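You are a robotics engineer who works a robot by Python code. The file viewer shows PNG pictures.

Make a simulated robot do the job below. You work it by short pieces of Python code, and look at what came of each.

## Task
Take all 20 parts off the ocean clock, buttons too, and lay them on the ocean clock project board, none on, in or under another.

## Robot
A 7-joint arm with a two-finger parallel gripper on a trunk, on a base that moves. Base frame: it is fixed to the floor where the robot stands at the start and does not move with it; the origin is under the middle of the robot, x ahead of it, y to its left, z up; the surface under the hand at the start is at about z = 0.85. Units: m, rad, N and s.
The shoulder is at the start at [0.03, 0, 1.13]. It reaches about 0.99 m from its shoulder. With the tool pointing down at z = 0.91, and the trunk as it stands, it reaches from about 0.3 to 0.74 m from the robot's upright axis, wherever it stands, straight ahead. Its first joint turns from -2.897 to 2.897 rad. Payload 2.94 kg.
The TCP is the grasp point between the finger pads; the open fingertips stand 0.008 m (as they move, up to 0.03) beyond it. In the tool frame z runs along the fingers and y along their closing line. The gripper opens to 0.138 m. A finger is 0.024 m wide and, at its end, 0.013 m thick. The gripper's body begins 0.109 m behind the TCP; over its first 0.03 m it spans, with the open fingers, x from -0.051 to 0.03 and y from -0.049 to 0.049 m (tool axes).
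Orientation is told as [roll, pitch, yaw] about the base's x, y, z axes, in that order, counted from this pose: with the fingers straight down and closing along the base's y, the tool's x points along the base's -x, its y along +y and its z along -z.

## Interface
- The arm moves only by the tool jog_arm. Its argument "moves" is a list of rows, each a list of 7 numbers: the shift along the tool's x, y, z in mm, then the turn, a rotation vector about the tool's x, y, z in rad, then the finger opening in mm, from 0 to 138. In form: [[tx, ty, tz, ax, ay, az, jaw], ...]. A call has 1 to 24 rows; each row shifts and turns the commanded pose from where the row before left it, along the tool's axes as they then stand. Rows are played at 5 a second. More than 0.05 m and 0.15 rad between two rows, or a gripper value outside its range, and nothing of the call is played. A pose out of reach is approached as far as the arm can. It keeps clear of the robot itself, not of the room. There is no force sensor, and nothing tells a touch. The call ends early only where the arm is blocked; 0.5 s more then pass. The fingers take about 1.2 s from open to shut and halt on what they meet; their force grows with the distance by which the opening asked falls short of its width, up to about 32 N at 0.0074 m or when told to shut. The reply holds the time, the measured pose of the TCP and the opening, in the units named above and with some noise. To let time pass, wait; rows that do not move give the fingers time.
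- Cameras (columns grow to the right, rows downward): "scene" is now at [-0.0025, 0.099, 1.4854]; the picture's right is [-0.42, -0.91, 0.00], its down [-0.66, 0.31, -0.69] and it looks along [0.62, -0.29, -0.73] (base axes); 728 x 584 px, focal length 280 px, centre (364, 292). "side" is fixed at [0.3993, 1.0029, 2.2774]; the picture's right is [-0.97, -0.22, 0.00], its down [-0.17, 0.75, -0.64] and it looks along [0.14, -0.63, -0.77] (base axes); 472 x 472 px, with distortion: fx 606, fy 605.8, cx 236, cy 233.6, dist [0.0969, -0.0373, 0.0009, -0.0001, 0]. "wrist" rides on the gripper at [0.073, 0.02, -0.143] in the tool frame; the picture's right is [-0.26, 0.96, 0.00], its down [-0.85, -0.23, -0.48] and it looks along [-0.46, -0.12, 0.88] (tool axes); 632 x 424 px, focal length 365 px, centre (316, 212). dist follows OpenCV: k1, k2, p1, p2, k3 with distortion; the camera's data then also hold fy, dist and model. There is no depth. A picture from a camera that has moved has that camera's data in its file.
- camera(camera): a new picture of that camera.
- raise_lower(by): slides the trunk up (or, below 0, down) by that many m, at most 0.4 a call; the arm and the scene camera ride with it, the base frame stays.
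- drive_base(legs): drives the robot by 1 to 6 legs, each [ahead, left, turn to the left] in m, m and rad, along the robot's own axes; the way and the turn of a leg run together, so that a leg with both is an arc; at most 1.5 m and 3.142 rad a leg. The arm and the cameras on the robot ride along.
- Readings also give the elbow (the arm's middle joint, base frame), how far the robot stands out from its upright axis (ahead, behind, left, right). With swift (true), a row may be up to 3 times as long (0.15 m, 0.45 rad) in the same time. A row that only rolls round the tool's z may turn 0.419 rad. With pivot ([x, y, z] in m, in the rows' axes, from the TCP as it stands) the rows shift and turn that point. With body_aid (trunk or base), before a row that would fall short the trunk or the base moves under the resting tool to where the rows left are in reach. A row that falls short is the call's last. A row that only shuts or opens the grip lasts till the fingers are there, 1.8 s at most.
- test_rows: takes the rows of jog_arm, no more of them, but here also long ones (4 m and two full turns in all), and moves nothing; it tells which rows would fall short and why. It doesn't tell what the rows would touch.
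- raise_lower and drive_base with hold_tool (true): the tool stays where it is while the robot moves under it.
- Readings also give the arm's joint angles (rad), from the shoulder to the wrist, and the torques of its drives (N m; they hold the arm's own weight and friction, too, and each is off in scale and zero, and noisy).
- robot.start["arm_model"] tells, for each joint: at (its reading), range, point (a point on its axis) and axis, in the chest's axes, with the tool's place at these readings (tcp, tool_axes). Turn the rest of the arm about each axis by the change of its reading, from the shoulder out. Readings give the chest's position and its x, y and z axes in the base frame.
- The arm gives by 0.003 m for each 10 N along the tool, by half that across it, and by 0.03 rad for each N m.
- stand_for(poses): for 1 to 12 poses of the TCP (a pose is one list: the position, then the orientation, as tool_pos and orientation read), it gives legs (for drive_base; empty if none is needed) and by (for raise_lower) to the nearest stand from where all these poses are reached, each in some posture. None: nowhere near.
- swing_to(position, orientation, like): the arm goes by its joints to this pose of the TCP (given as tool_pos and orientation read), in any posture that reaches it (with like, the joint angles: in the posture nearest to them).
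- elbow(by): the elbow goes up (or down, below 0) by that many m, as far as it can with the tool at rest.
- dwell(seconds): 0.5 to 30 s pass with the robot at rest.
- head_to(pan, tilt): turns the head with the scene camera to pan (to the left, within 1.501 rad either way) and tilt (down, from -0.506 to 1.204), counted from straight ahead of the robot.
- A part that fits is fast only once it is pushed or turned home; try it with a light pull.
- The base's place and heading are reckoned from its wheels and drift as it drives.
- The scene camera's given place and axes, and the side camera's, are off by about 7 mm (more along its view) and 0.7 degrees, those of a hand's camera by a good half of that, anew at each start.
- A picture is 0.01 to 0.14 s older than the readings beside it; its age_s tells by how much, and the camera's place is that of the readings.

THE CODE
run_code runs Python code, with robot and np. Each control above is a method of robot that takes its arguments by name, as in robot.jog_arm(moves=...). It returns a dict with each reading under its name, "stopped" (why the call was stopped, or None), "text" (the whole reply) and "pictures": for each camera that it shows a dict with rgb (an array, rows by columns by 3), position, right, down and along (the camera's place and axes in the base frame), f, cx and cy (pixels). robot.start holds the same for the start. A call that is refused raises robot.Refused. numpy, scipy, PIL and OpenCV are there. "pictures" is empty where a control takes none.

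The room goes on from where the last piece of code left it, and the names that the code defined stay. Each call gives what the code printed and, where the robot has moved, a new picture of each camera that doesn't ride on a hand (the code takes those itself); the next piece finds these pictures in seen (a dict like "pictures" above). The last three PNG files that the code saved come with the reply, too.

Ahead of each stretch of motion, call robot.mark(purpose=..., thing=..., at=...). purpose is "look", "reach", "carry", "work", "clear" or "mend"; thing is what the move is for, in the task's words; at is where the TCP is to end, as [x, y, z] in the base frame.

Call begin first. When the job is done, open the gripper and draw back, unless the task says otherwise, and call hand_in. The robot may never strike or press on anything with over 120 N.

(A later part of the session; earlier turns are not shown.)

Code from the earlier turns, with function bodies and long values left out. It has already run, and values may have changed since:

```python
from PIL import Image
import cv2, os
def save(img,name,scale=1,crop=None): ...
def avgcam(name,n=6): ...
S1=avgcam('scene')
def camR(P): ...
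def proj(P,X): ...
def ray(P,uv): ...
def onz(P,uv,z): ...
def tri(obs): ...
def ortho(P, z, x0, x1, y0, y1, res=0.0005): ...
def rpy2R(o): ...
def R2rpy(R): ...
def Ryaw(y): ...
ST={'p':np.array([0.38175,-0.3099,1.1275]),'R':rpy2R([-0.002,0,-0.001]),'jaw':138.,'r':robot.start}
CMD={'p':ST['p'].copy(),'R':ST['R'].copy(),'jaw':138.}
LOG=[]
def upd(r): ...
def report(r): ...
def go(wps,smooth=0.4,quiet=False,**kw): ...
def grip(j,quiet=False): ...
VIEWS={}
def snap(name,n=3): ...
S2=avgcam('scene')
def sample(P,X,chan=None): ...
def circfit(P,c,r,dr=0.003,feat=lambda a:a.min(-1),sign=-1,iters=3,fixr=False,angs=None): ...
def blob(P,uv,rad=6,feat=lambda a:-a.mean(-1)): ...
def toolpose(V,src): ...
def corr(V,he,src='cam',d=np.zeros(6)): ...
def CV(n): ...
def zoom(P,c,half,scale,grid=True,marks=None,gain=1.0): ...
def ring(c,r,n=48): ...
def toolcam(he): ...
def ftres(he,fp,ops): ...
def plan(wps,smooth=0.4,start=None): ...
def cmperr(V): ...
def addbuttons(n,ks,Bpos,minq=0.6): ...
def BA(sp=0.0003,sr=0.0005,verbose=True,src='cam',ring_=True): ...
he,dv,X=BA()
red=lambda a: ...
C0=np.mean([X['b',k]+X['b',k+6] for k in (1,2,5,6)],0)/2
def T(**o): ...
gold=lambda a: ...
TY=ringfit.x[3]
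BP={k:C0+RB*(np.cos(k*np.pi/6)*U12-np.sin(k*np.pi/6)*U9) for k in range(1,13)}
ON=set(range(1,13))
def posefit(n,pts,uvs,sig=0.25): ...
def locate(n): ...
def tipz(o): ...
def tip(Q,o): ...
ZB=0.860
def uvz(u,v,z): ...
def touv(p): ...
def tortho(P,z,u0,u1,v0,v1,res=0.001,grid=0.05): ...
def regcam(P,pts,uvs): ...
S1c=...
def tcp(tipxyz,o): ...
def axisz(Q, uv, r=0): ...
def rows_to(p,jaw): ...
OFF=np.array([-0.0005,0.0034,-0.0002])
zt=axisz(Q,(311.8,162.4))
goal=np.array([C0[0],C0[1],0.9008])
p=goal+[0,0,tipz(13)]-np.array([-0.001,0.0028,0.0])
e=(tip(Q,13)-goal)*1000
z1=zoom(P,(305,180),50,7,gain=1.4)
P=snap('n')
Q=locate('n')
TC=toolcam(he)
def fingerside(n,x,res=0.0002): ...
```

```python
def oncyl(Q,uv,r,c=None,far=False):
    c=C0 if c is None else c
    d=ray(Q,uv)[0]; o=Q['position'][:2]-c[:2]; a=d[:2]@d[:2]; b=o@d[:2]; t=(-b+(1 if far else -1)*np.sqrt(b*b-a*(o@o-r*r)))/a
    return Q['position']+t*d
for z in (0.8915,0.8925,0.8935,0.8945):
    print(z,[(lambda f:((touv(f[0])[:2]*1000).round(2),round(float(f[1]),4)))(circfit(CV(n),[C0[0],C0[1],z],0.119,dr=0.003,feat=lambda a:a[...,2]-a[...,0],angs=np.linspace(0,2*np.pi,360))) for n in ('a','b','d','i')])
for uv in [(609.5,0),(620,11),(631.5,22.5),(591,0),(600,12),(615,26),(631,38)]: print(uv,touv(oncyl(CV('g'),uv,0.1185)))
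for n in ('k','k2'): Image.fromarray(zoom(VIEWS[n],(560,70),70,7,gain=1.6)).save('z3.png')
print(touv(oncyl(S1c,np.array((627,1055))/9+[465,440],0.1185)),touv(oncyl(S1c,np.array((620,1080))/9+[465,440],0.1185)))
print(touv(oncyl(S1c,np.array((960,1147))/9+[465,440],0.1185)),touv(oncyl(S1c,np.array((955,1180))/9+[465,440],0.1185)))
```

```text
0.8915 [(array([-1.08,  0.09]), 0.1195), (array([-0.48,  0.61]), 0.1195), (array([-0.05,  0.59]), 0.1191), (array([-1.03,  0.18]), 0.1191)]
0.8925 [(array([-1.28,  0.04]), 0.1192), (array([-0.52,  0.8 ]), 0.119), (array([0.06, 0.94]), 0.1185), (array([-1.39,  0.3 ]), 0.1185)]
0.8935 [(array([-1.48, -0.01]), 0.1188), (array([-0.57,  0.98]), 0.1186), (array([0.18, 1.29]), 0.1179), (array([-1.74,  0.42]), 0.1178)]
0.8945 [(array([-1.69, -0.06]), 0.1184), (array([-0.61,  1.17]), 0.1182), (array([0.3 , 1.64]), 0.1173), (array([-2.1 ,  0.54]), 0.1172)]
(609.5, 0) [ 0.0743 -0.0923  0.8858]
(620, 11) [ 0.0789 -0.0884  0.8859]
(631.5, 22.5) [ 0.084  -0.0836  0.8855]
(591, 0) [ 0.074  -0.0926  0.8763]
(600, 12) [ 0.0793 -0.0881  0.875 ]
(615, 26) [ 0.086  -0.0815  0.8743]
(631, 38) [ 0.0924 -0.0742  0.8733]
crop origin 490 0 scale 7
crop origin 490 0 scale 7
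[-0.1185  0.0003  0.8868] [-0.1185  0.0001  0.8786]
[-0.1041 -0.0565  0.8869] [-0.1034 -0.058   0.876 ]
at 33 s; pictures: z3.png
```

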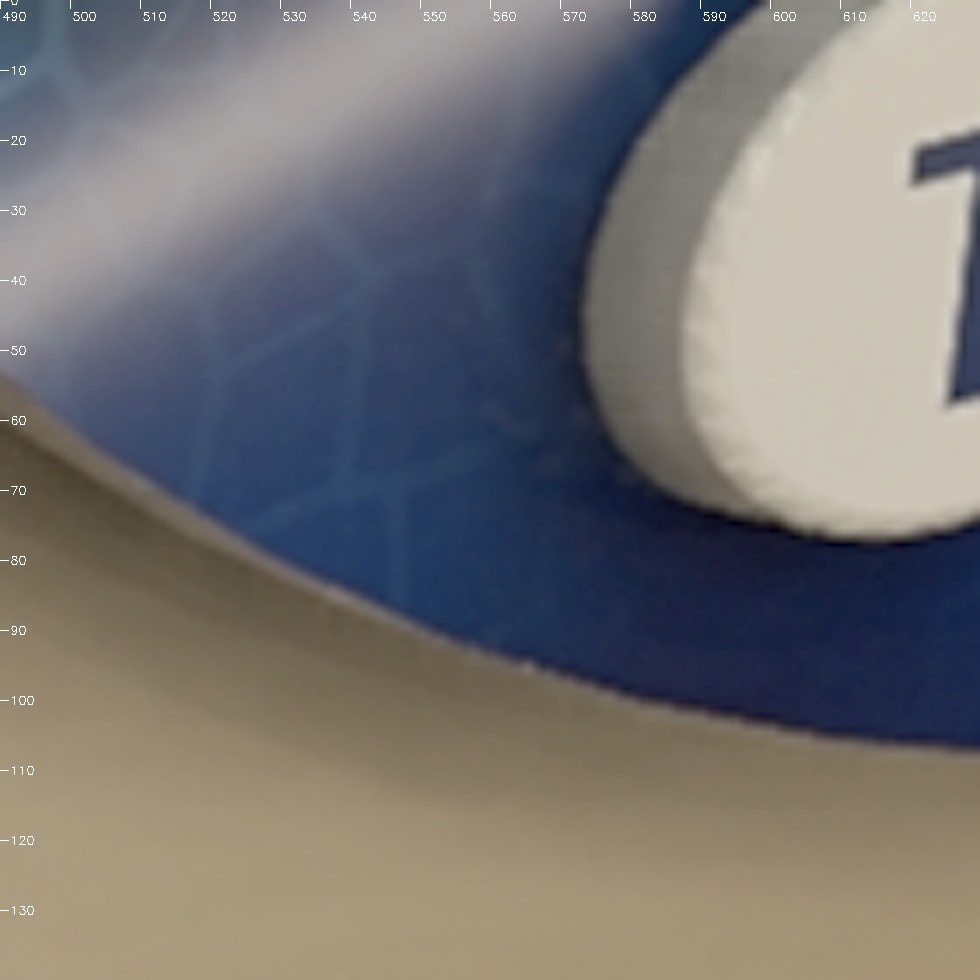

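```python
OFF=np.array([-0.0004,0.0032,0.0003])
g=uvz(0.13,-0.127,ZB+0.0017); p=tcp(g,13)
robot.mark(purpose='carry',thing='hour hand',at=(p+OFF).tolist())
go([dict(p=p+[0,0,0.062],yaw=TY),dict(p=p+[0,0,0.012],v=0.12),dict(p=p,v=0.03)])
P=snap('o'); cmperr(P); z0=zoom(P,(310,215),90,4,gain=1.4)
robot.mark(purpose='clear',thing='hour hand',at=(CMD['p']+OFF+[0,0,0.05]).tolist())
grip(24,quiet=True)
P=snap('o2'); z1=zoom(P,(310,215),90,4,gain=1.4)
goal=np.r_[BP[1][:2],0.8925]; p=tcp(goal,26)
robot.mark(purpose='reach',thing='button 1',at=(p+OFF).tolist())
go([dict(p=CMD['p']+[0,0,0.025],v=0.12),dict(p=CMD['p']+[0,0,0.058],jaw=35,v=0.15),dict(p=p+[0,0,0.027]),dict(p=p+[0,0,0.016],v=0.08)])
P=snap('p'); cmperr(P); Q=locate('p'); save(P['rgb'],'w.png',2)
Image.fromarray(np.hstack([z0,z1])).save('z1.png')
```

```text
t 37.1 pos [0.5691, -0.308, 0.8909] ori [0.001, -0.004, -0.353] open 0.0132 | err mm [0.  2.  0.9] [-0.    -0.004 -0.002] | stopped None
   q [0.543, 0.918, 0.042, 1.218, -0.038, 1.002, -0.145] tau [0.56, -20.54, 1.29, -6.52, 0.17, -0.08, 0.13] chest [0.0, -0.0002, 1.1289]
cam-pose [ 0.5697 -0.308   0.8906] [-0.0008 -0.0034 -0.3515] minus cmd [0.6 2.  0.6] [-0.0019 -0.003  -0.0004] minus read [ 0.6  0.  -0.3]
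crop origin 220 125 scale 4
crop origin 220 125 scale 4
t 39.5 pos [0.5541, -0.2189, 0.9361] ori [0.002, 0.0, -0.352] open 0.0352 | err mm [ 1.1  1.7 -1.4] [ 0.002 -0.001 -0.001] | stopped None
   q [0.428, 0.712, 0.045, 1.466, -0.033, 0.965, -0.023] tau [1.66, -19.32, 1.77, -6.94, 0.19, 0.09, 0.08] chest [0.0002, -0.0003, 1.1289]
cam-pose [ 0.5545 -0.2177  0.936 ] [ 0.0025 -0.0006 -0.3515] minus cmd [ 1.5  2.9 -1.5] [ 0.0022 -0.0014 -0.0003] minus read [ 0.4  1.2 -0.1]
p N 5 med px 0.02 d [-1.7 -0.4  0.   0.   0.   0.2] P [ 0.5528 -0.2181  0.936 ] rpy [ 0.0025 -0.0005 -0.3513] -cmd [-0.2  2.6 -1.4] -read [-1.3  0.8 -0.1]
at 40 s; pictures: scene, side, w.png, z1.png
```

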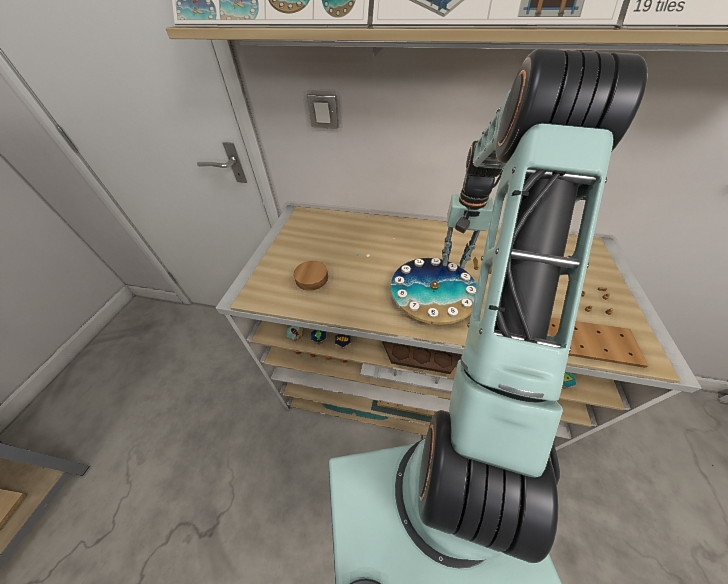

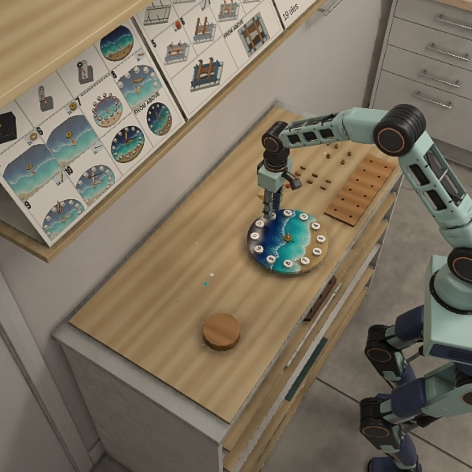

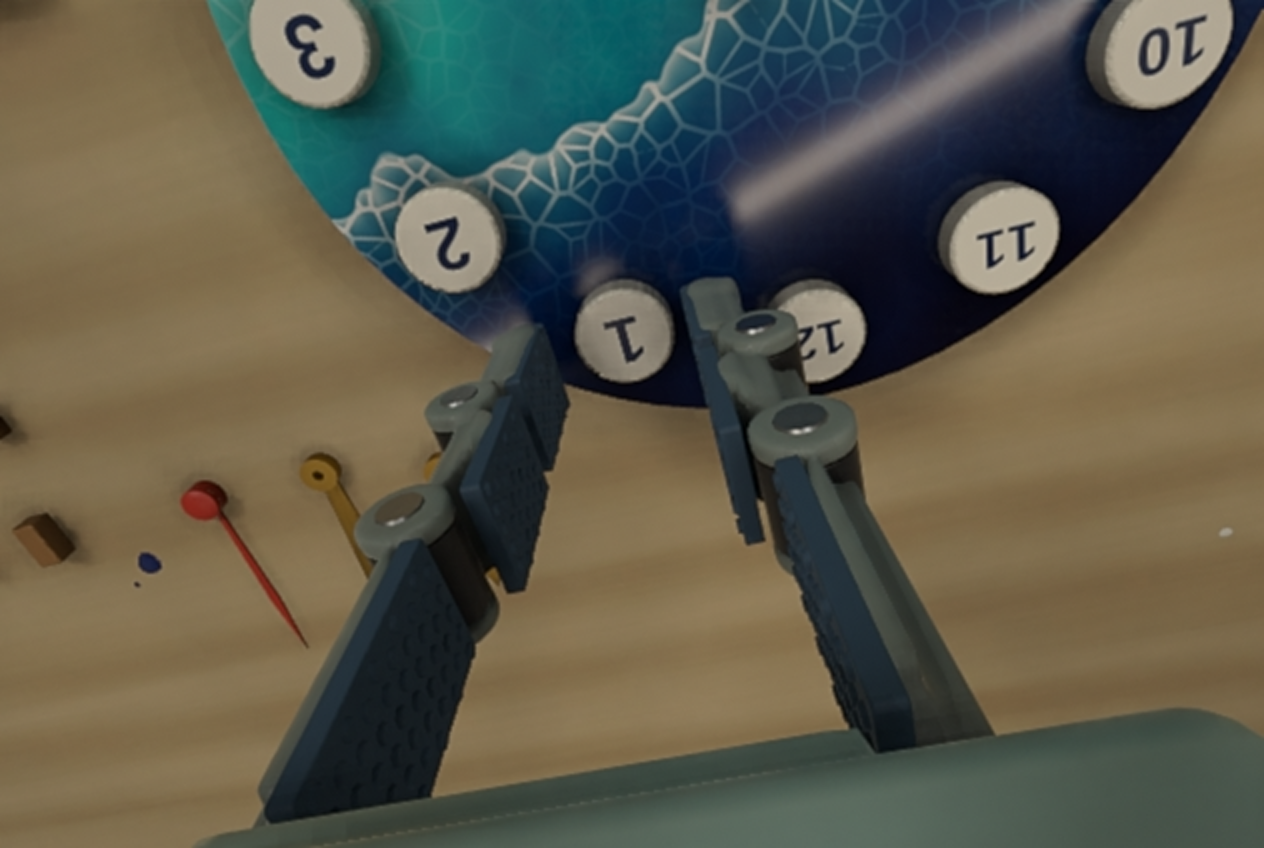

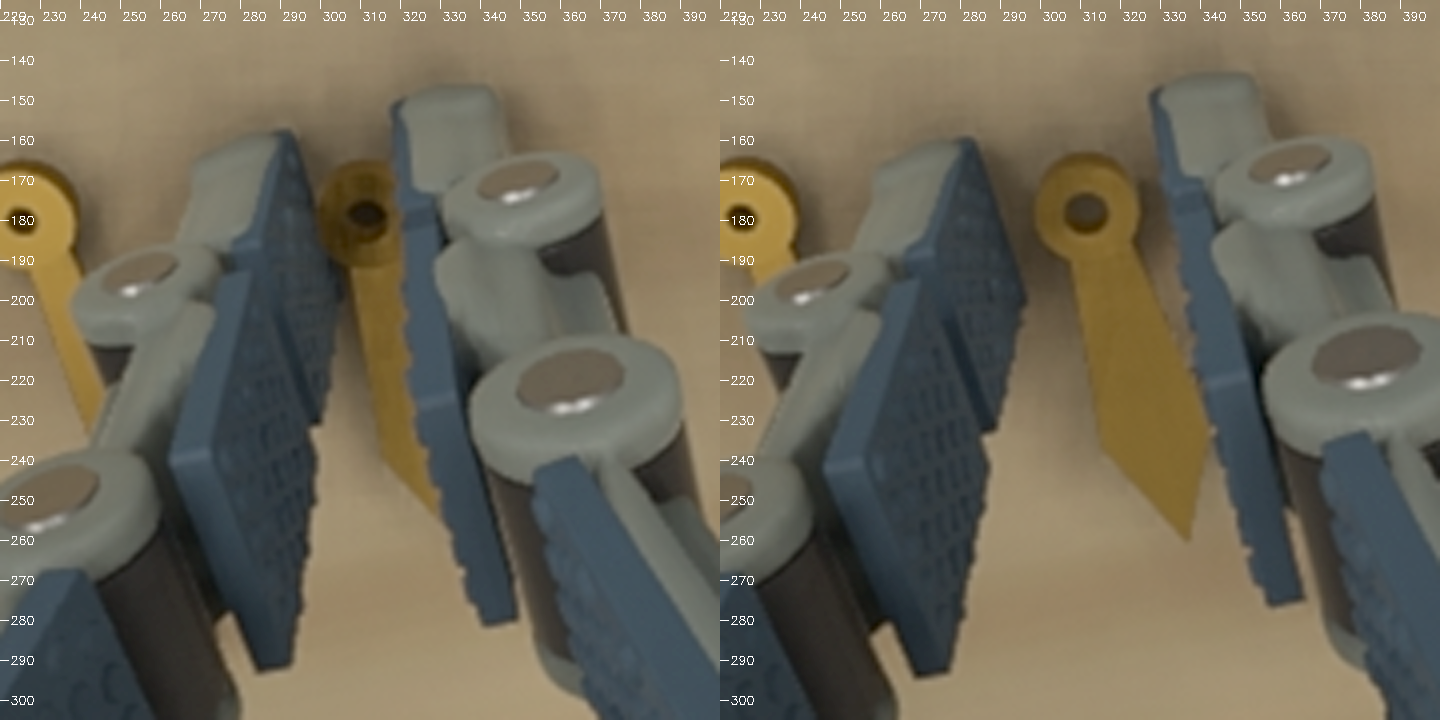

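```python
def hp(a):
    g=a.astype(np.float32).mean(-1); g=np.log(g+10); return cv2.GaussianBlur(g,(0,0),1)-cv2.GaussianBlur(g,(0,0),5)
def ncc(a,b): a=a-a.mean(); b=b-b.mean(); return float((a*b).sum()/np.sqrt((a*a).sum()*(b*b).sum()+1e-12))
for (n1,n2,box) in [('p','l',(0.02,0.04,-0.06,-0.025)),('p','h',(0.012,0.035,0.03,0.06)),('h','l',(-0.06,-0.03,0.0,0.06)),('i','m',(-0.06,-0.03,0.0,0.06)),('b','i',(-0.06,-0.03,-0.04,0.04)),('a','d',(0,0.03,0.03,0.07))]:
    zs=np.arange(0.886,0.896,0.0005)
    sc_=[ncc(hp(tortho(CV(n1),z,*box,0.0003,0)),hp(tortho(CV(n2),z,*box,0.0003,0))) for z in zs]
    print(n1,n2,zs[int(np.argmax(sc_))].round(4),round(max(sc_),2))
Image.fromarray(zoom(VIEWS['p'],(560,50),60,8,gain=1.5)).save('z1.png')
Q=CV('p')
print([touv(oncyl(Q,uv,0.013,BP[10])) for uv in [(543.5,30),(551,30)]])
```

```text
p l 0.886 -0.04
p h 0.8875 0.01
h l 0.89 0.99
i m 0.89 0.98
b i 0.89 0.94
a d 0.8905 0.86
crop origin 500 0 scale 8
[array([0.0488, 0.0712, 0.8918]), array([0.0485, 0.0712, 0.8979])]
at 40 s; pictures: z1.png
```

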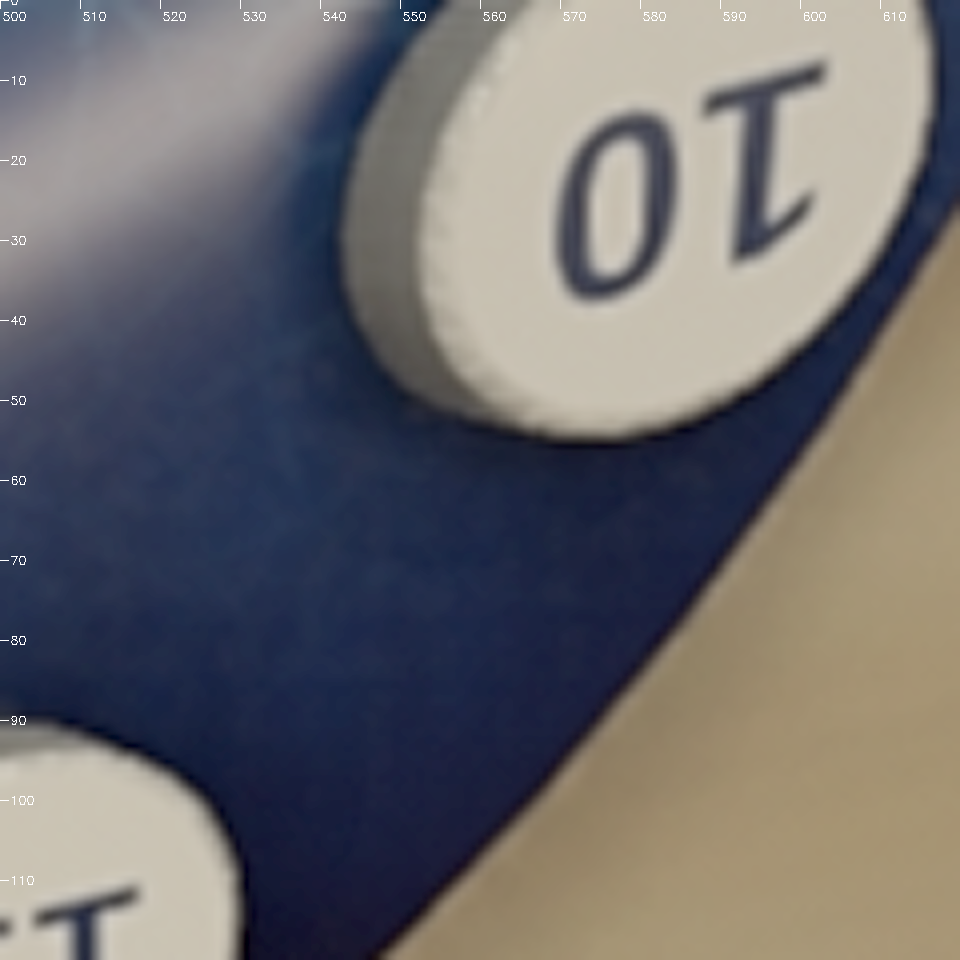

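```python
ZF=0.890
OFF=np.array([-0.0004,0.0030,0.0])
goal=np.r_[BP[1][:2],0.8925]; p=tcp(goal,26)
go([dict(p=p,v=0.04)])
robot.mark(purpose='work',thing='button 1',at=(p+OFF+[0,0,0.025]).tolist())
grip(0)
P=snap('q'); Q=locate('q'); print('tip-goal',(tip(Q,26)-goal)*1000)
z0=zoom(P,(305,175),50,7,gain=1.4)
if 0.021<ST['r']['opening']<0.028:
    ON.discard(1)
    go([dict(p=CMD['p']+[0,0,0.012],v=0.025),dict(p=CMD['p']+[0,0,0.028],v=0.06)])
    P=snap('r'); Q=locate('r')
save(P['rgb'],'w.png',2)
Image.fromarray(np.hstack([z0,zoom(P,(305,175),50,7,gain=1.4)])).save('z1.png')
S=avgcam('scene'); Image.fromarray(zoom(S,(452,262),25,16)).save('z2.png')
```

```text
t 40.6 pos [0.5536, -0.2188, 0.9206] ori [0.004, 0.0, -0.352] open 0.0352 | err mm [ 0.6  1.6 -1.2] [ 0.004 -0.001 -0.001] | stopped None
   q [0.426, 0.731, 0.044, 1.478, -0.033, 0.934, -0.023] tau [1.6, -20.26, 1.24, -6.22, 0.05, -0.02, 0.06] chest [0.0002, -0.0003, 1.1289]
t 41.4 pos [0.5535, -0.2189, 0.9205] ori [0.002, 0.0, -0.35] open 0.0256 | err mm [ 0.5  1.5 -1.3] [ 0.002 -0.001  0.001] | stopped None
   q [0.426, 0.731, 0.044, 1.478, -0.033, 0.932, -0.023] tau [1.35, -20.03, 1.61, -6.97, 0.15, 0.0, 0.12] chest [0.0002, -0.0003, 1.1289]
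q N 4 med px 0.07 d [-1.9 -0.3 -1.  -0.   0.   0.3] P [ 0.5521 -0.2174  0.9208] rpy [ 0.0035  0.0023 -0.3508] -cmd [-0.9  3.  -0.9] -read [-1.4  1.5  0.3]
tip-goal [-0.5148  0.1187 -0.9301]
crop origin 255 125 scale 7
t 43.1 pos [0.5529, -0.2189, 0.9505] ori [0.004, 0.0, -0.352] open 0.0256 | err mm [-0.1  1.5  0.7] [ 0.004 -0.001 -0.001] | stopped None
   q [0.428, 0.689, 0.044, 1.463, -0.03, 0.991, -0.024] tau [1.52, -20.2, 1.57, -6.96, 0.11, 0.08, 0.1] chest [0.0002, -0.0003, 1.1289]
r N 5 med px 0.04 d [-1.1  0.1 -1.1 -0.1  0.  -0.2] P [ 0.5516 -0.2174  0.9497] rpy [ 0.0049  0.0013 -0.3504] -cmd [-1.4  3.1 -0.1] -read [-1.3  1.5 -0.8]
crop origin 255 125 scale 7
crop origin 427 237 scale 16
at 43 s; pictures: scene, side, w.png, z1.png, z2.png
```

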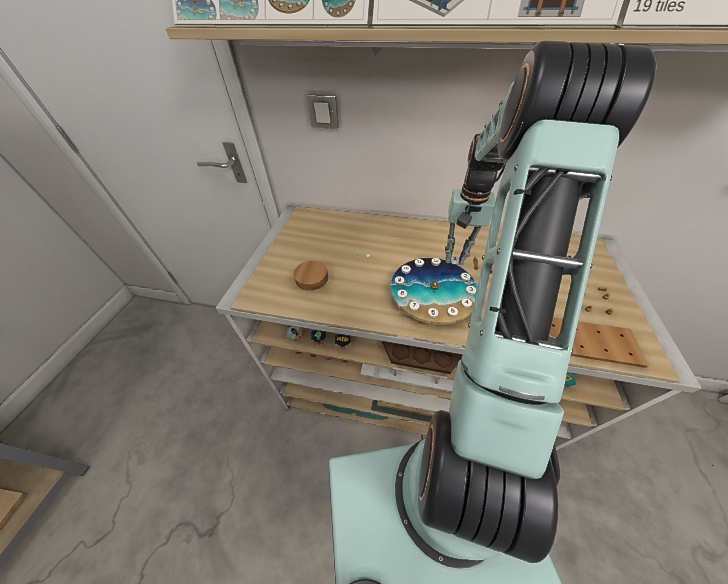

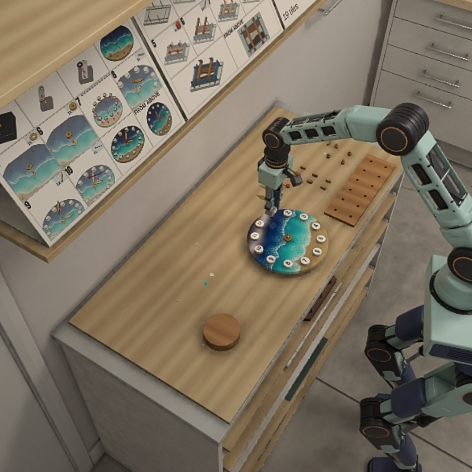

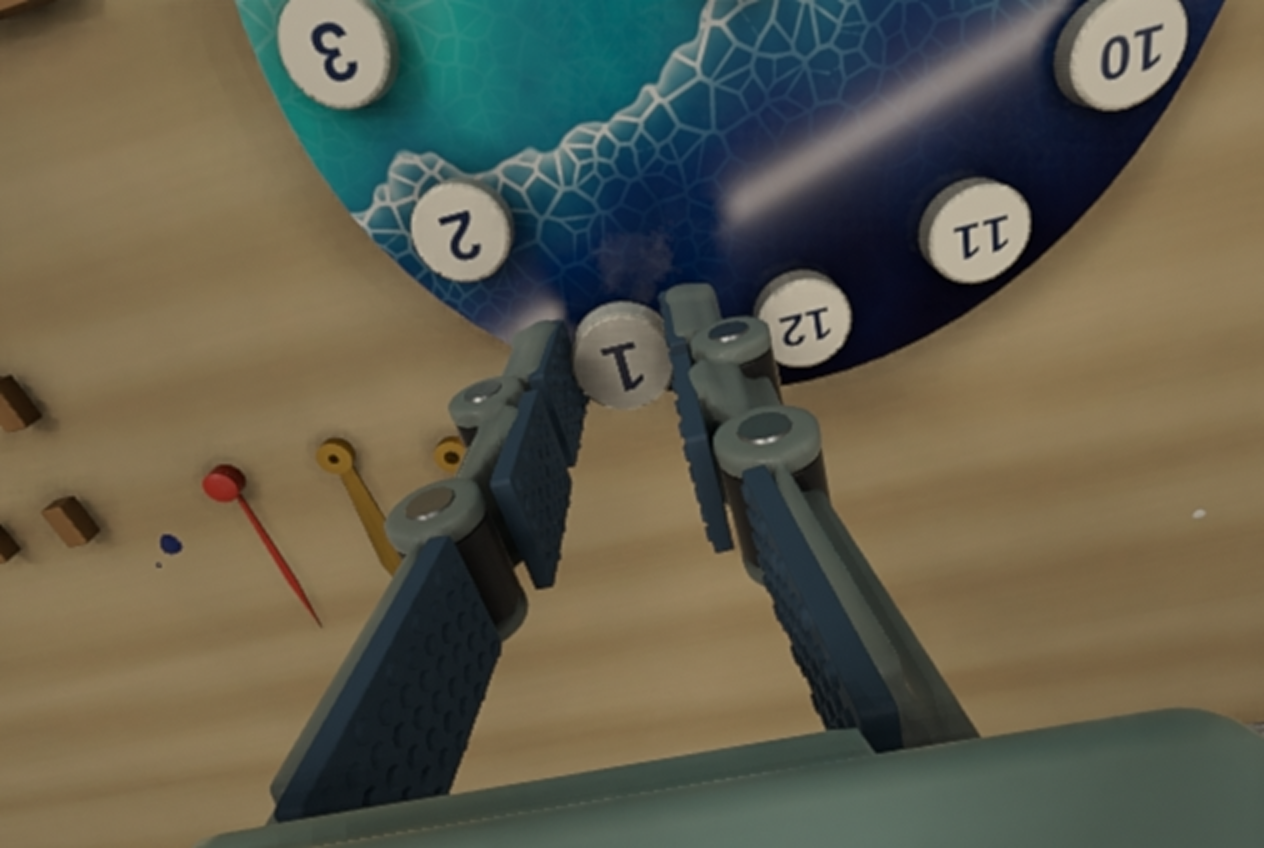

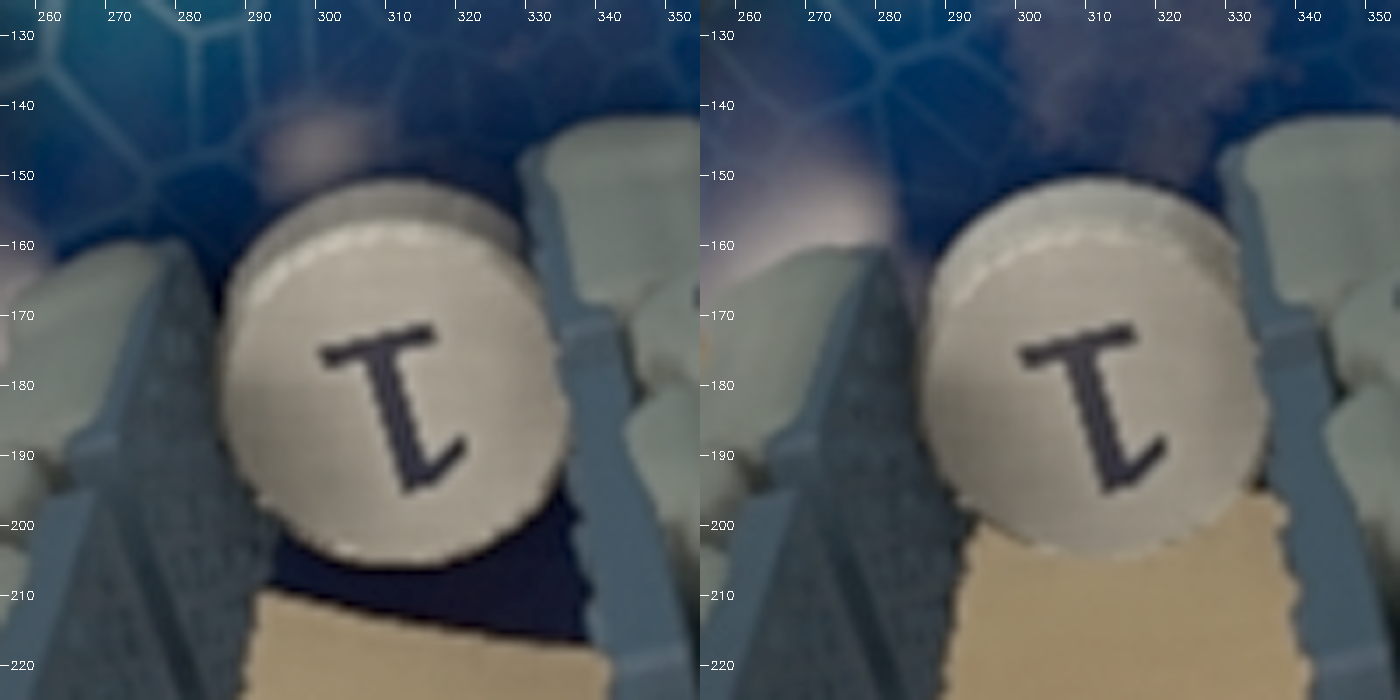

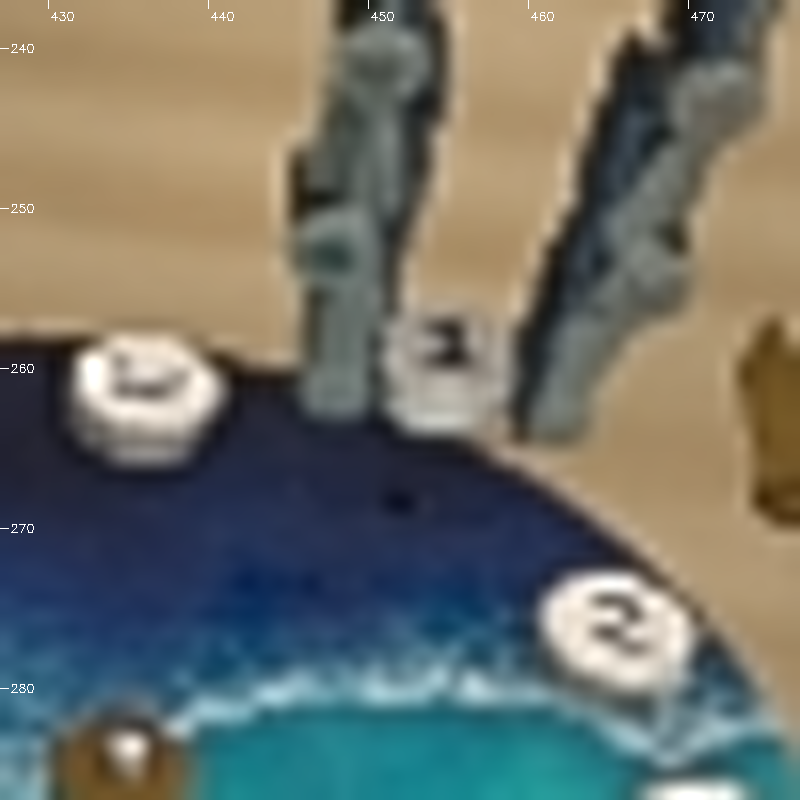

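```python
g=uvz(0.167,-0.07,ZB+0.0072); p=tcp(g,26)
robot.mark(purpose='carry',thing='button 1',at=(p+OFF).tolist())
go([dict(p=p+[0,0,0.045],v=0.2),dict(p=p+[0,0,0.010],v=0.12),dict(p=p,v=0.03)])
P=snap('s'); cmperr(P); z0=zoom(P,(310,180),50,6,gain=1.4)
robot.mark(purpose='clear',thing='button 1',at=(CMD['p']+OFF+[0,0,0.05]).tolist())
grip(35)
P=snap('s2',1); z1=zoom(P,(310,180),50,6,gain=1.4)
import time
time.sleep(1.0)
P=snap('s3',1); z2=zoom(P,(310,180),50,6,gain=1.4)
Image.fromarray(np.hstack([z0,z1,z2])).save('z1.png'); save(P['rgb'],'w.png',2)
```

```text
t 44.8 pos [0.6233, -0.2686, 0.899] ori [0.004, -0.002, -0.352] open 0.0256 | err mm [-0.1  0.4  2.5] [ 0.003 -0.003 -0.001] | stopped None
   q [0.442, 1.004, 0.035, 1.025, -0.03, 1.114, -0.058] tau [1.46, -20.69, 1.28, -5.52, 0.11, -0.18, 0.08] chest [-0.0002, -0.0001, 1.129]
cam-pose [ 0.6219 -0.2671  0.8988] [ 0.0034 -0.0002 -0.3516] minus cmd [-1.5  2.   2.4] [ 0.0031 -0.0014 -0.0004] minus read [-1.4  1.5 -0.2]
crop origin 260 130 scale 6
t 45.5 pos [0.6232, -0.2675, 0.8959] ori [0.004, -0.002, -0.352] open 0.0352 | err mm [-0.2  1.5 -0.6] [ 0.003 -0.003 -0.001] | stopped None
   q [0.442, 1.005, 0.035, 1.028, -0.03, 1.108, -0.058] tau [1.39, -23.42, 1.56, -6.65, 0.1, -0.08, 0.07] chest [0.0, -0.0002, 1.1289]
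crop origin 260 130 scale 6
crop origin 260 130 scale 6
at 45 s; pictures: scene, side, z1.png, w.png
```

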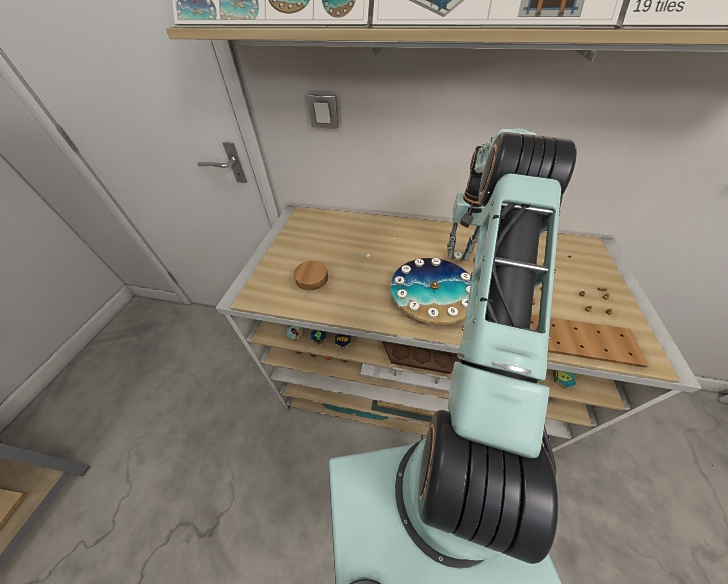

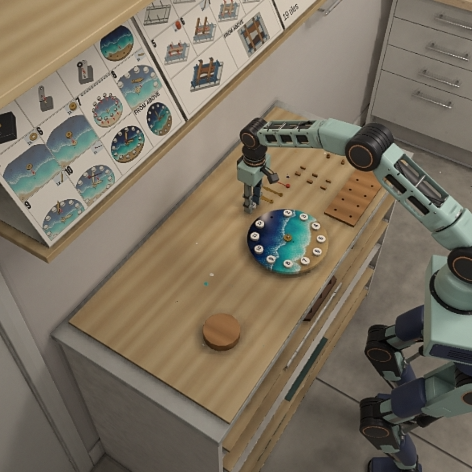

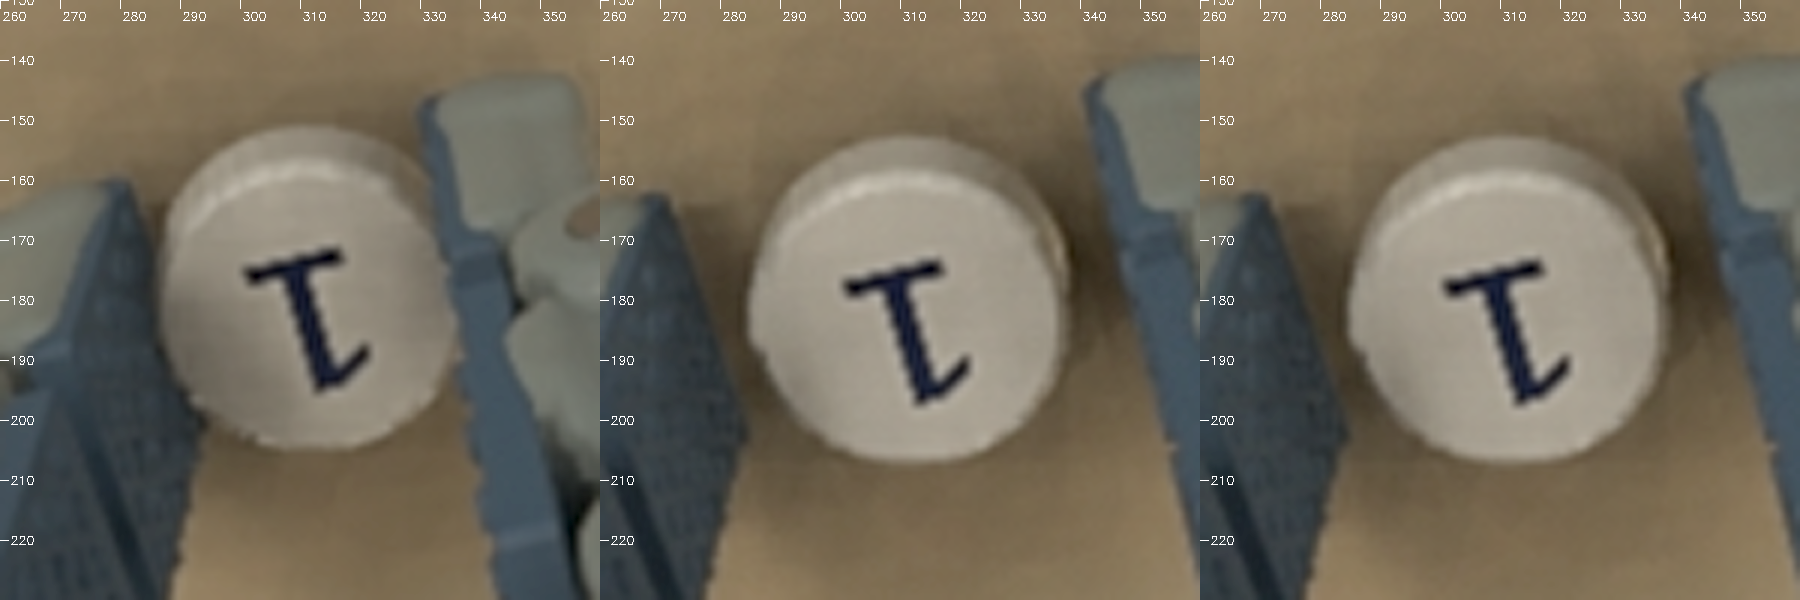

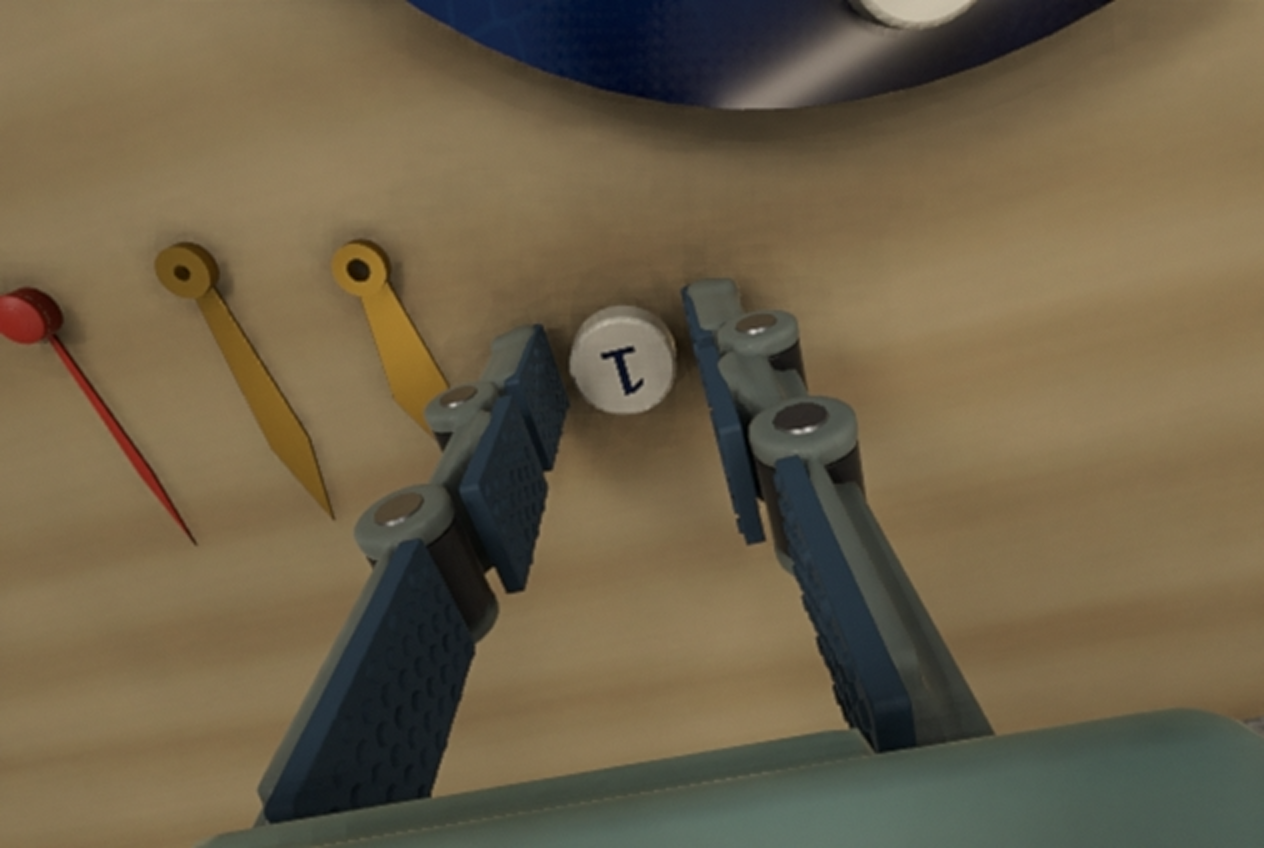

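```python
def go2(wps,pre=None,post=None,smooth=0.4,quiet=False,**kw):
    if pre is not None: CMD['jaw']=pre
    rows,out=plan(wps,smooth)
    if pre is not None: rows=[[0,0,0,0,0,0,pre]]+rows; out=[(CMD['p'],CMD['R'],pre)]+out
    if post is not None: rows=rows+[[0,0,0,0,0,0,post]]; out=out+[(out[-1][0],out[-1][1],post)]
    for i in range(0,len(rows),24):
        r=robot.jog_arm(moves=rows[i:i+24],**kw); upd(r)
        p,R,j=out[min(i+23,len(out)-1)]; CMD.update(p=p,R=R,jaw=j)
        LOG.append((dict(CMD),{k:v for k,v in r.items() if k!='pictures'}))
        if r['stopped']:
            print('STOPPED',r['text']); raise RuntimeError('stopped')
    if not quiet: report(r)
    return r
def segdist(a,b,c):
    a,b,c=a[:2],b[:2],c[:2]; t=np.clip((c-a)@(b-a)/((b-a)@(b-a)),0,1); return np.linalg.norm(a+t*(b-a)-c)
def atz(p,z): return np.array([p[0],p[1],z])
SLOT={12:(0.167,-0.017),11:(0.167,0.036),10:(0.167,0.089),9:(0.163,0.142),8:(0.157,0.195),7:(0.212,0.009),6:(0.212,-0.044),5:(0.012,-0.222),4:(0.012,-0.170),3:(0.068,-0.222),2:(0.068,-0.170)}
def button(k):
    goal=np.r_[BP[k][:2],0.8925]; p=tcp(goal,26)
    zt=(0.933 if segdist(CMD['p'],p,C0)<0.06 else 0.918)+0.029
    robot.mark(purpose='reach',thing='button %d'%k,at=(p+OFF).round(4).tolist())
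    go2([dict(p=CMD['p']+[0,0,0.015],v=0.1),dict(p=atz(CMD['p'],zt),v=0.18),dict(p=atz(p,zt)),dict(p=p+[0,0,0.012],v=0.08),dict(p=p,v=0.045)],post=0)
    P=snap('B%d'%k,1); Q=CV('B%d'%k)
    if not 0.023<ST['r']['opening']<0.028: raise RuntimeError('grip')
    ON.discard(k)
    # height of the grip on the button, from the size and place of its top in the picture
    f=circfit(Q,BP[k],0.0129,dr=0.003); print(k,'tips',tip(Q,26)-goal,'fit',None if f is None else ((f[0]-BP[k])*1000).round(1))
    zg=0.5*(Q['P'][2]+ST['p'][2]-0.0003)-tipz(26)
    g=uvz(*SLOT[k],ZB+0.0098+np.clip(zg-0.8925,-0.001,0.001)); q=tcp(g,26)
    zt=(0.940 if segdist(p,q,C0)<0.06 else 0.924)+0.029
    robot.mark(purpose='carry',thing='button %d'%k,at=(q+OFF).round(4).tolist())
    go2([dict(p=p+[0,0,0.014],v=0.035),dict(p=atz(p,zt),v=0.1),dict(p=atz(q,zt)),dict(p=q+[0,0,0.012],v=0.14),dict(p=q,v=0.035)])
    if not 0.023<ST['r']['opening']<0.028: raise RuntimeError('lost')
    robot.mark(purpose='clear',thing='button %d'%k,at=(q+OFF).round(4).tolist())
    grip(35,quiet=True); print('   after release z err',round((ST['p'][2]-CMD['p'][2])*1000,1))
    P2=snap('P%d'%k,1)
    return np.hstack([P['rgb'],P2['rgb']])
ims=[button(k) for k in (12,11)]
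Image.fromarray(np.vstack(ims)).save('w.png')
```

```text
t 48.1 pos [0.5818, -0.1768, 0.9217] ori [0.004, -0.002, -0.352] open 0.0255 | err mm [-0.2  2.5 -0.1] [ 0.003 -0.003 -0.001] | stopped None
   q [0.353, 0.763, 0.061, 1.419, -0.049, 0.96, 0.072] tau [1.25, -20.47, 1.68, -6.63, 0.12, -0.02, 0.13] chest [0.0002, -0.0003, 1.1294]
12 tips [ 0.0004 -0.0003  0.0003] fit [ 0.9 -0.5  0. ]
t 50.5 pos [0.643, -0.2173, 0.8988] ori [0.004, 0.0, -0.352] open 0.0255 | err mm [ 1.3  2.  -0.2] [ 0.004 -0.001 -0.001] | stopped None
   q [0.368, 1.0, 0.052, 1.031, -0.047, 1.112, 0.033] tau [1.21, -23.36, 1.58, -6.91, 0.08, -0.07, 0.1] chest [0.0003, -0.0003, 1.1294]
   after release z err -0.3
t 53.8 pos [0.5883, -0.1273, 0.9226] ori [0.002, 0.0, -0.352] open 0.0254 | err mm [1.8 1.9 0.8] [ 0.002 -0.001 -0.001] | stopped None
   q [0.262, 0.742, 0.054, 1.457, -0.042, 0.942, 0.155] tau [1.36, -20.34, 1.49, -6.68, 0.11, 0.02, 0.1] chest [0.0002, -0.0003, 1.1294]
11 tips [ 0.0013 -0.0004 -0.0001] fit [ 0.9 -0.1  0. ]
t 56.1 pos [0.6605, -0.1685, 0.8995] ori [0.002, 0.0, -0.352] open 0.0254 | err mm [0.6 1.  0.2] [ 0.002 -0.001 -0.001] | stopped None
   q [0.283, 1.005, 0.045, 1.018, -0.04, 1.119, 0.112] tau [0.86, -23.08, 1.26, -7.08, 0.1, 0.08, 0.13] chest [0.0002, -0.0003, 1.1294]
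   after release z err 0.0
at 57 s; pictures: scene, side, w.png
```

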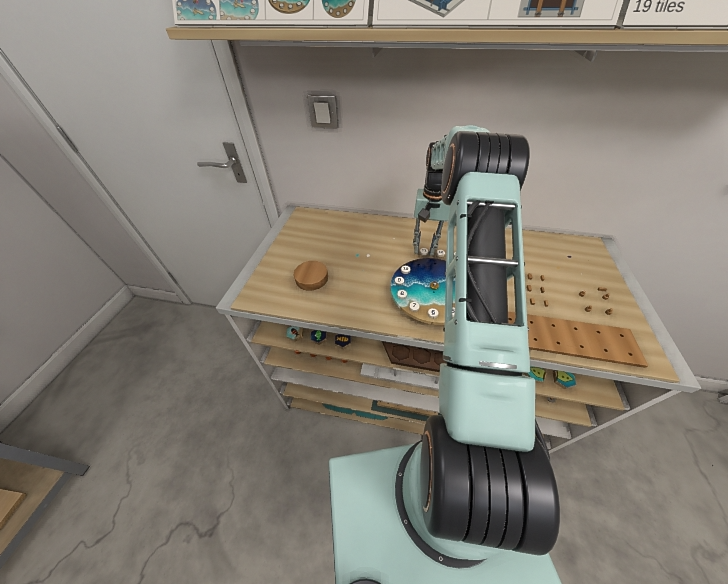

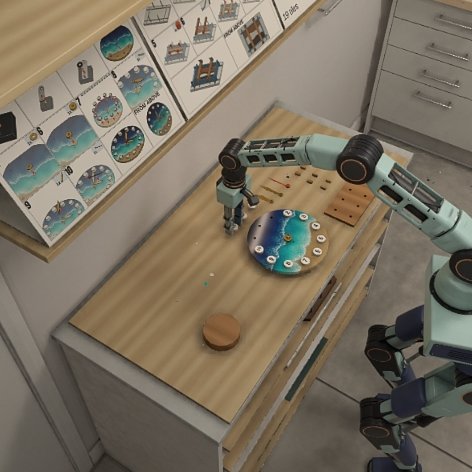

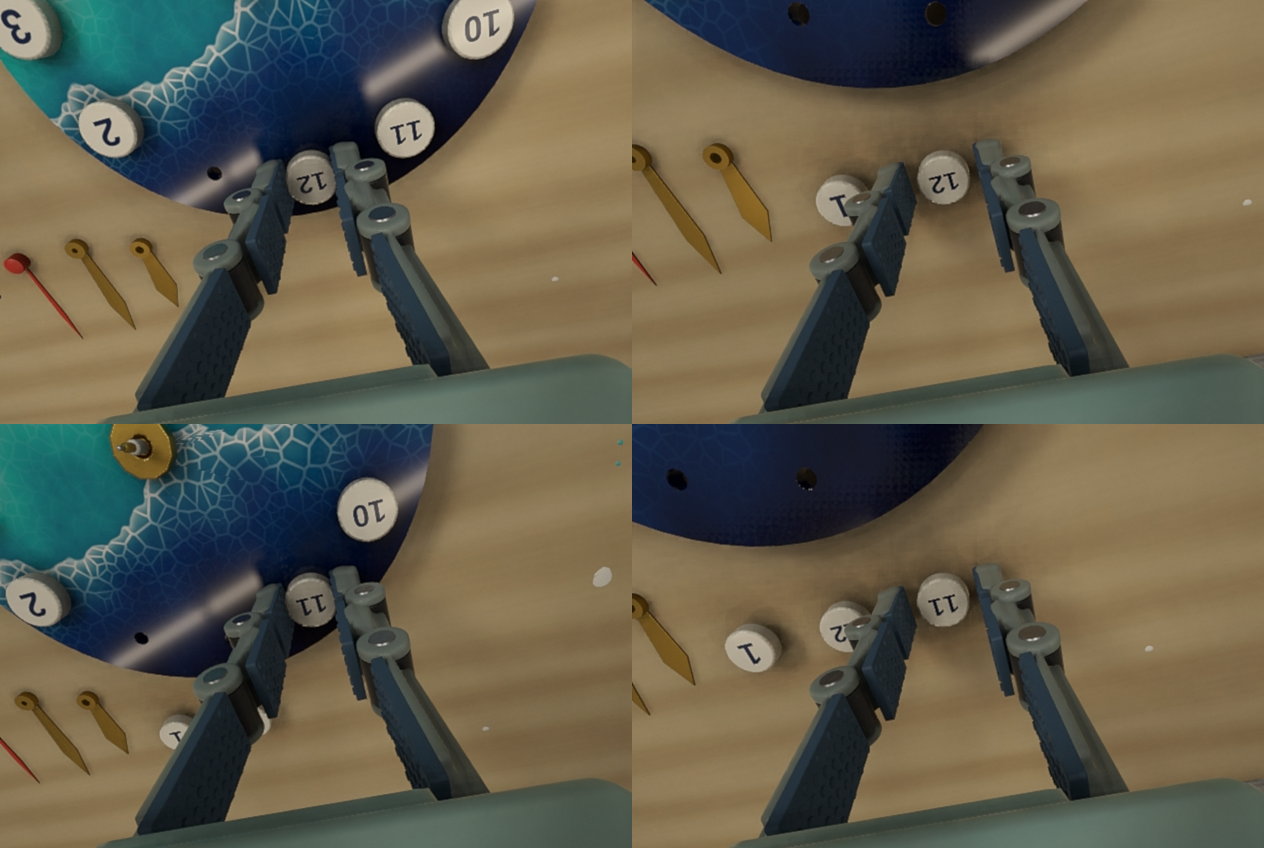

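```python
P=snap('P11b',2)
Image.fromarray(np.vstack([tortho(CV(n),0.877,0.135,0.20,-0.11,0.07,0.0002,0) for n in ('s3','P12','P11','P11b')])).save('z1.png')
```

```text
at 57 s; pictures: z1.png
```

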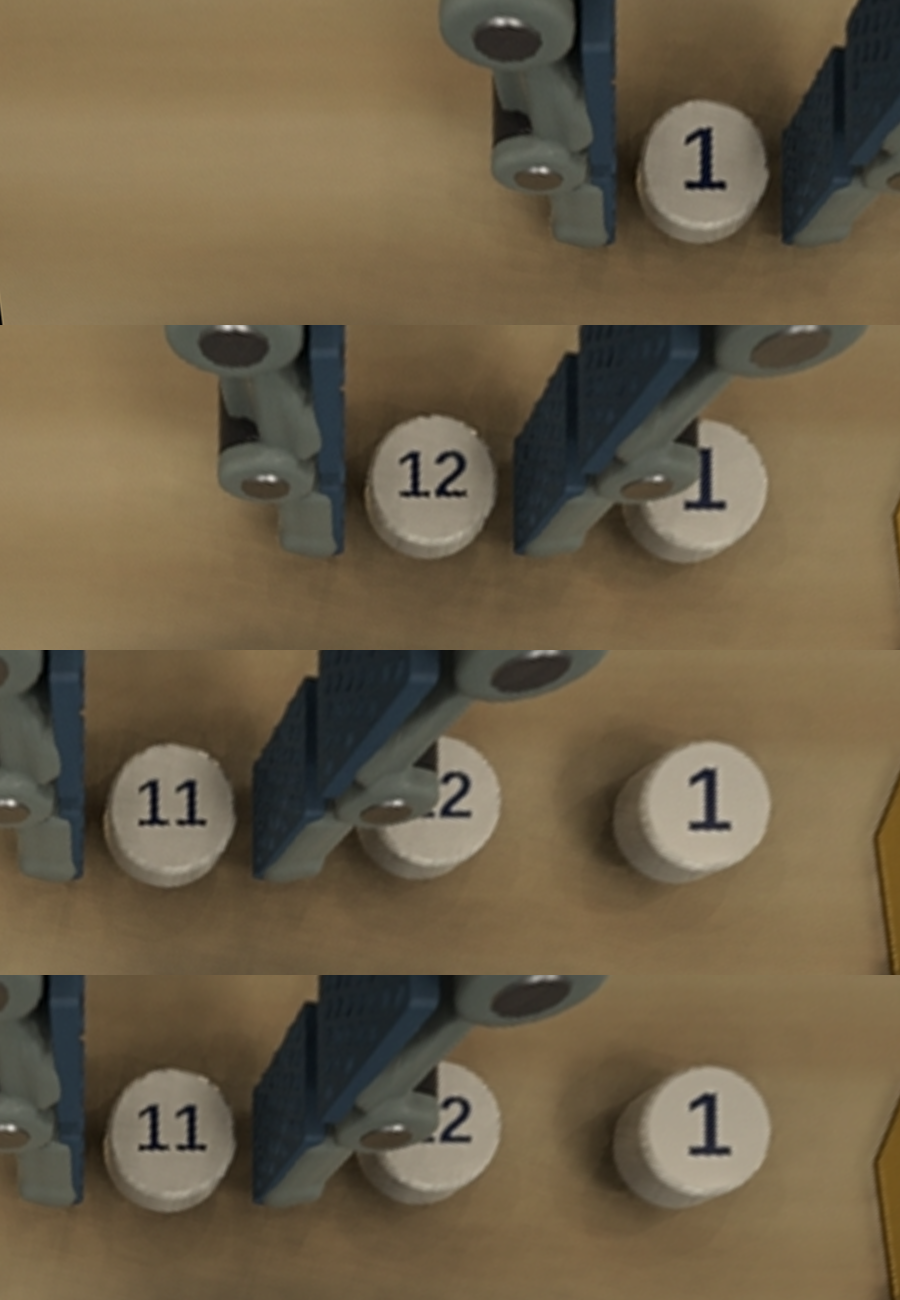

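```python
OFF=np.array([0.0,0.0029,-0.0001])
ims=[button(k) for k in (10,9,8)]
Image.fromarray(np.vstack(ims)).save('w.png')
```

```text
t 59.3 pos [0.5651, -0.0816, 0.9215] ori [0.002, -0.002, -0.352] open 0.0257 | err mm [ 0.2  1.9 -0.4] [ 0.001 -0.003 -0.001] | stopped None
   q [0.185, 0.67, 0.047, 1.595, -0.035, 0.876, 0.227] tau [1.94, -19.19, 1.44, -6.04, 0.01, 0.12, 0.06] chest [0.0003, -0.0003, 1.1294]
10 tips [0.0006 0.0009 0.0003] fit [0.8 0.7 0. ]
t 61.8 pos [0.6782, -0.1182, 0.8995] ori [0.002, -0.002, -0.352] open 0.0257 | err mm [0.5 1.5 0.5] [ 0.001 -0.003 -0.001] | stopped None
   q [0.211, 1.03, 0.066, 0.972, -0.061, 1.14, 0.201] tau [1.5, -23.38, 1.6, -6.73, 0.13, -0.01, 0.08] chest [0.0001, -0.0003, 1.129]
   after release z err 0.4
t 65.3 pos [0.5256, -0.0532, 0.9213] ori [0.002, 0.0, -0.352] open 0.0255 | err mm [ 1.9  1.3 -0.6] [ 0.002 -0.001 -0.001] | stopped None
   q [0.159, 0.571, 0.066, 1.777, -0.049, 0.794, 0.284] tau [0.8, -17.54, 1.74, -6.06, 0.17, -0.01, 0.13] chest [0.0002, -0.0004, 1.129]
9 tips [ 0.0013  0.0001 -0.001 ] fit [0.6 0.4 0. ]
t 68.1 pos [0.692, -0.0663, 0.8988] ori [0.002, -0.002, -0.352] open 0.0255 | err mm [-0.2  2.2  0.5] [ 0.001 -0.003 -0.001] | stopped None
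   q [0.122, 1.056, 0.052, 0.918, -0.049, 1.166, 0.274] tau [1.01, -23.52, 1.52, -6.83, 0.11, -0.07, 0.12] chest [0.0001, -0.0003, 1.129]
   after release z err 0.4
t 71.8 pos [0.4748, -0.0487, 0.9224] ori [0.002, -0.002, -0.352] open 0.0259 | err mm [1.2 1.3 0.5] [ 0.001 -0.003 -0.001] | stopped None
   q [0.176, 0.468, 0.079, 1.963, -0.052, 0.71, 0.286] tau [1.73, -15.67, 1.52, -5.61, 0.12, -0.04, 0.09] chest [0.0002, -0.0003, 1.1297]
8 tips [ 0.0013 -0.001  -0.0012] fit [-0.4 -0.4  0. ]
t 74.9 pos [0.7064, -0.0149, 0.8998] ori [0.002, -0.002, -0.352] open 0.0259 | err mm [1.6 1.8 1.1] [ 0.001 -0.003 -0.001] | stopped None
   q [0.049, 1.096, 0.065, 0.843, -0.061, 1.203, 0.356] tau [1.68, -24.18, 1.46, -7.04, 0.12, -0.04, 0.08] chest [0.0002, -0.0003, 1.1297]
   after release z err 1.0
at 76 s; pictures: scene, side, w.png
```

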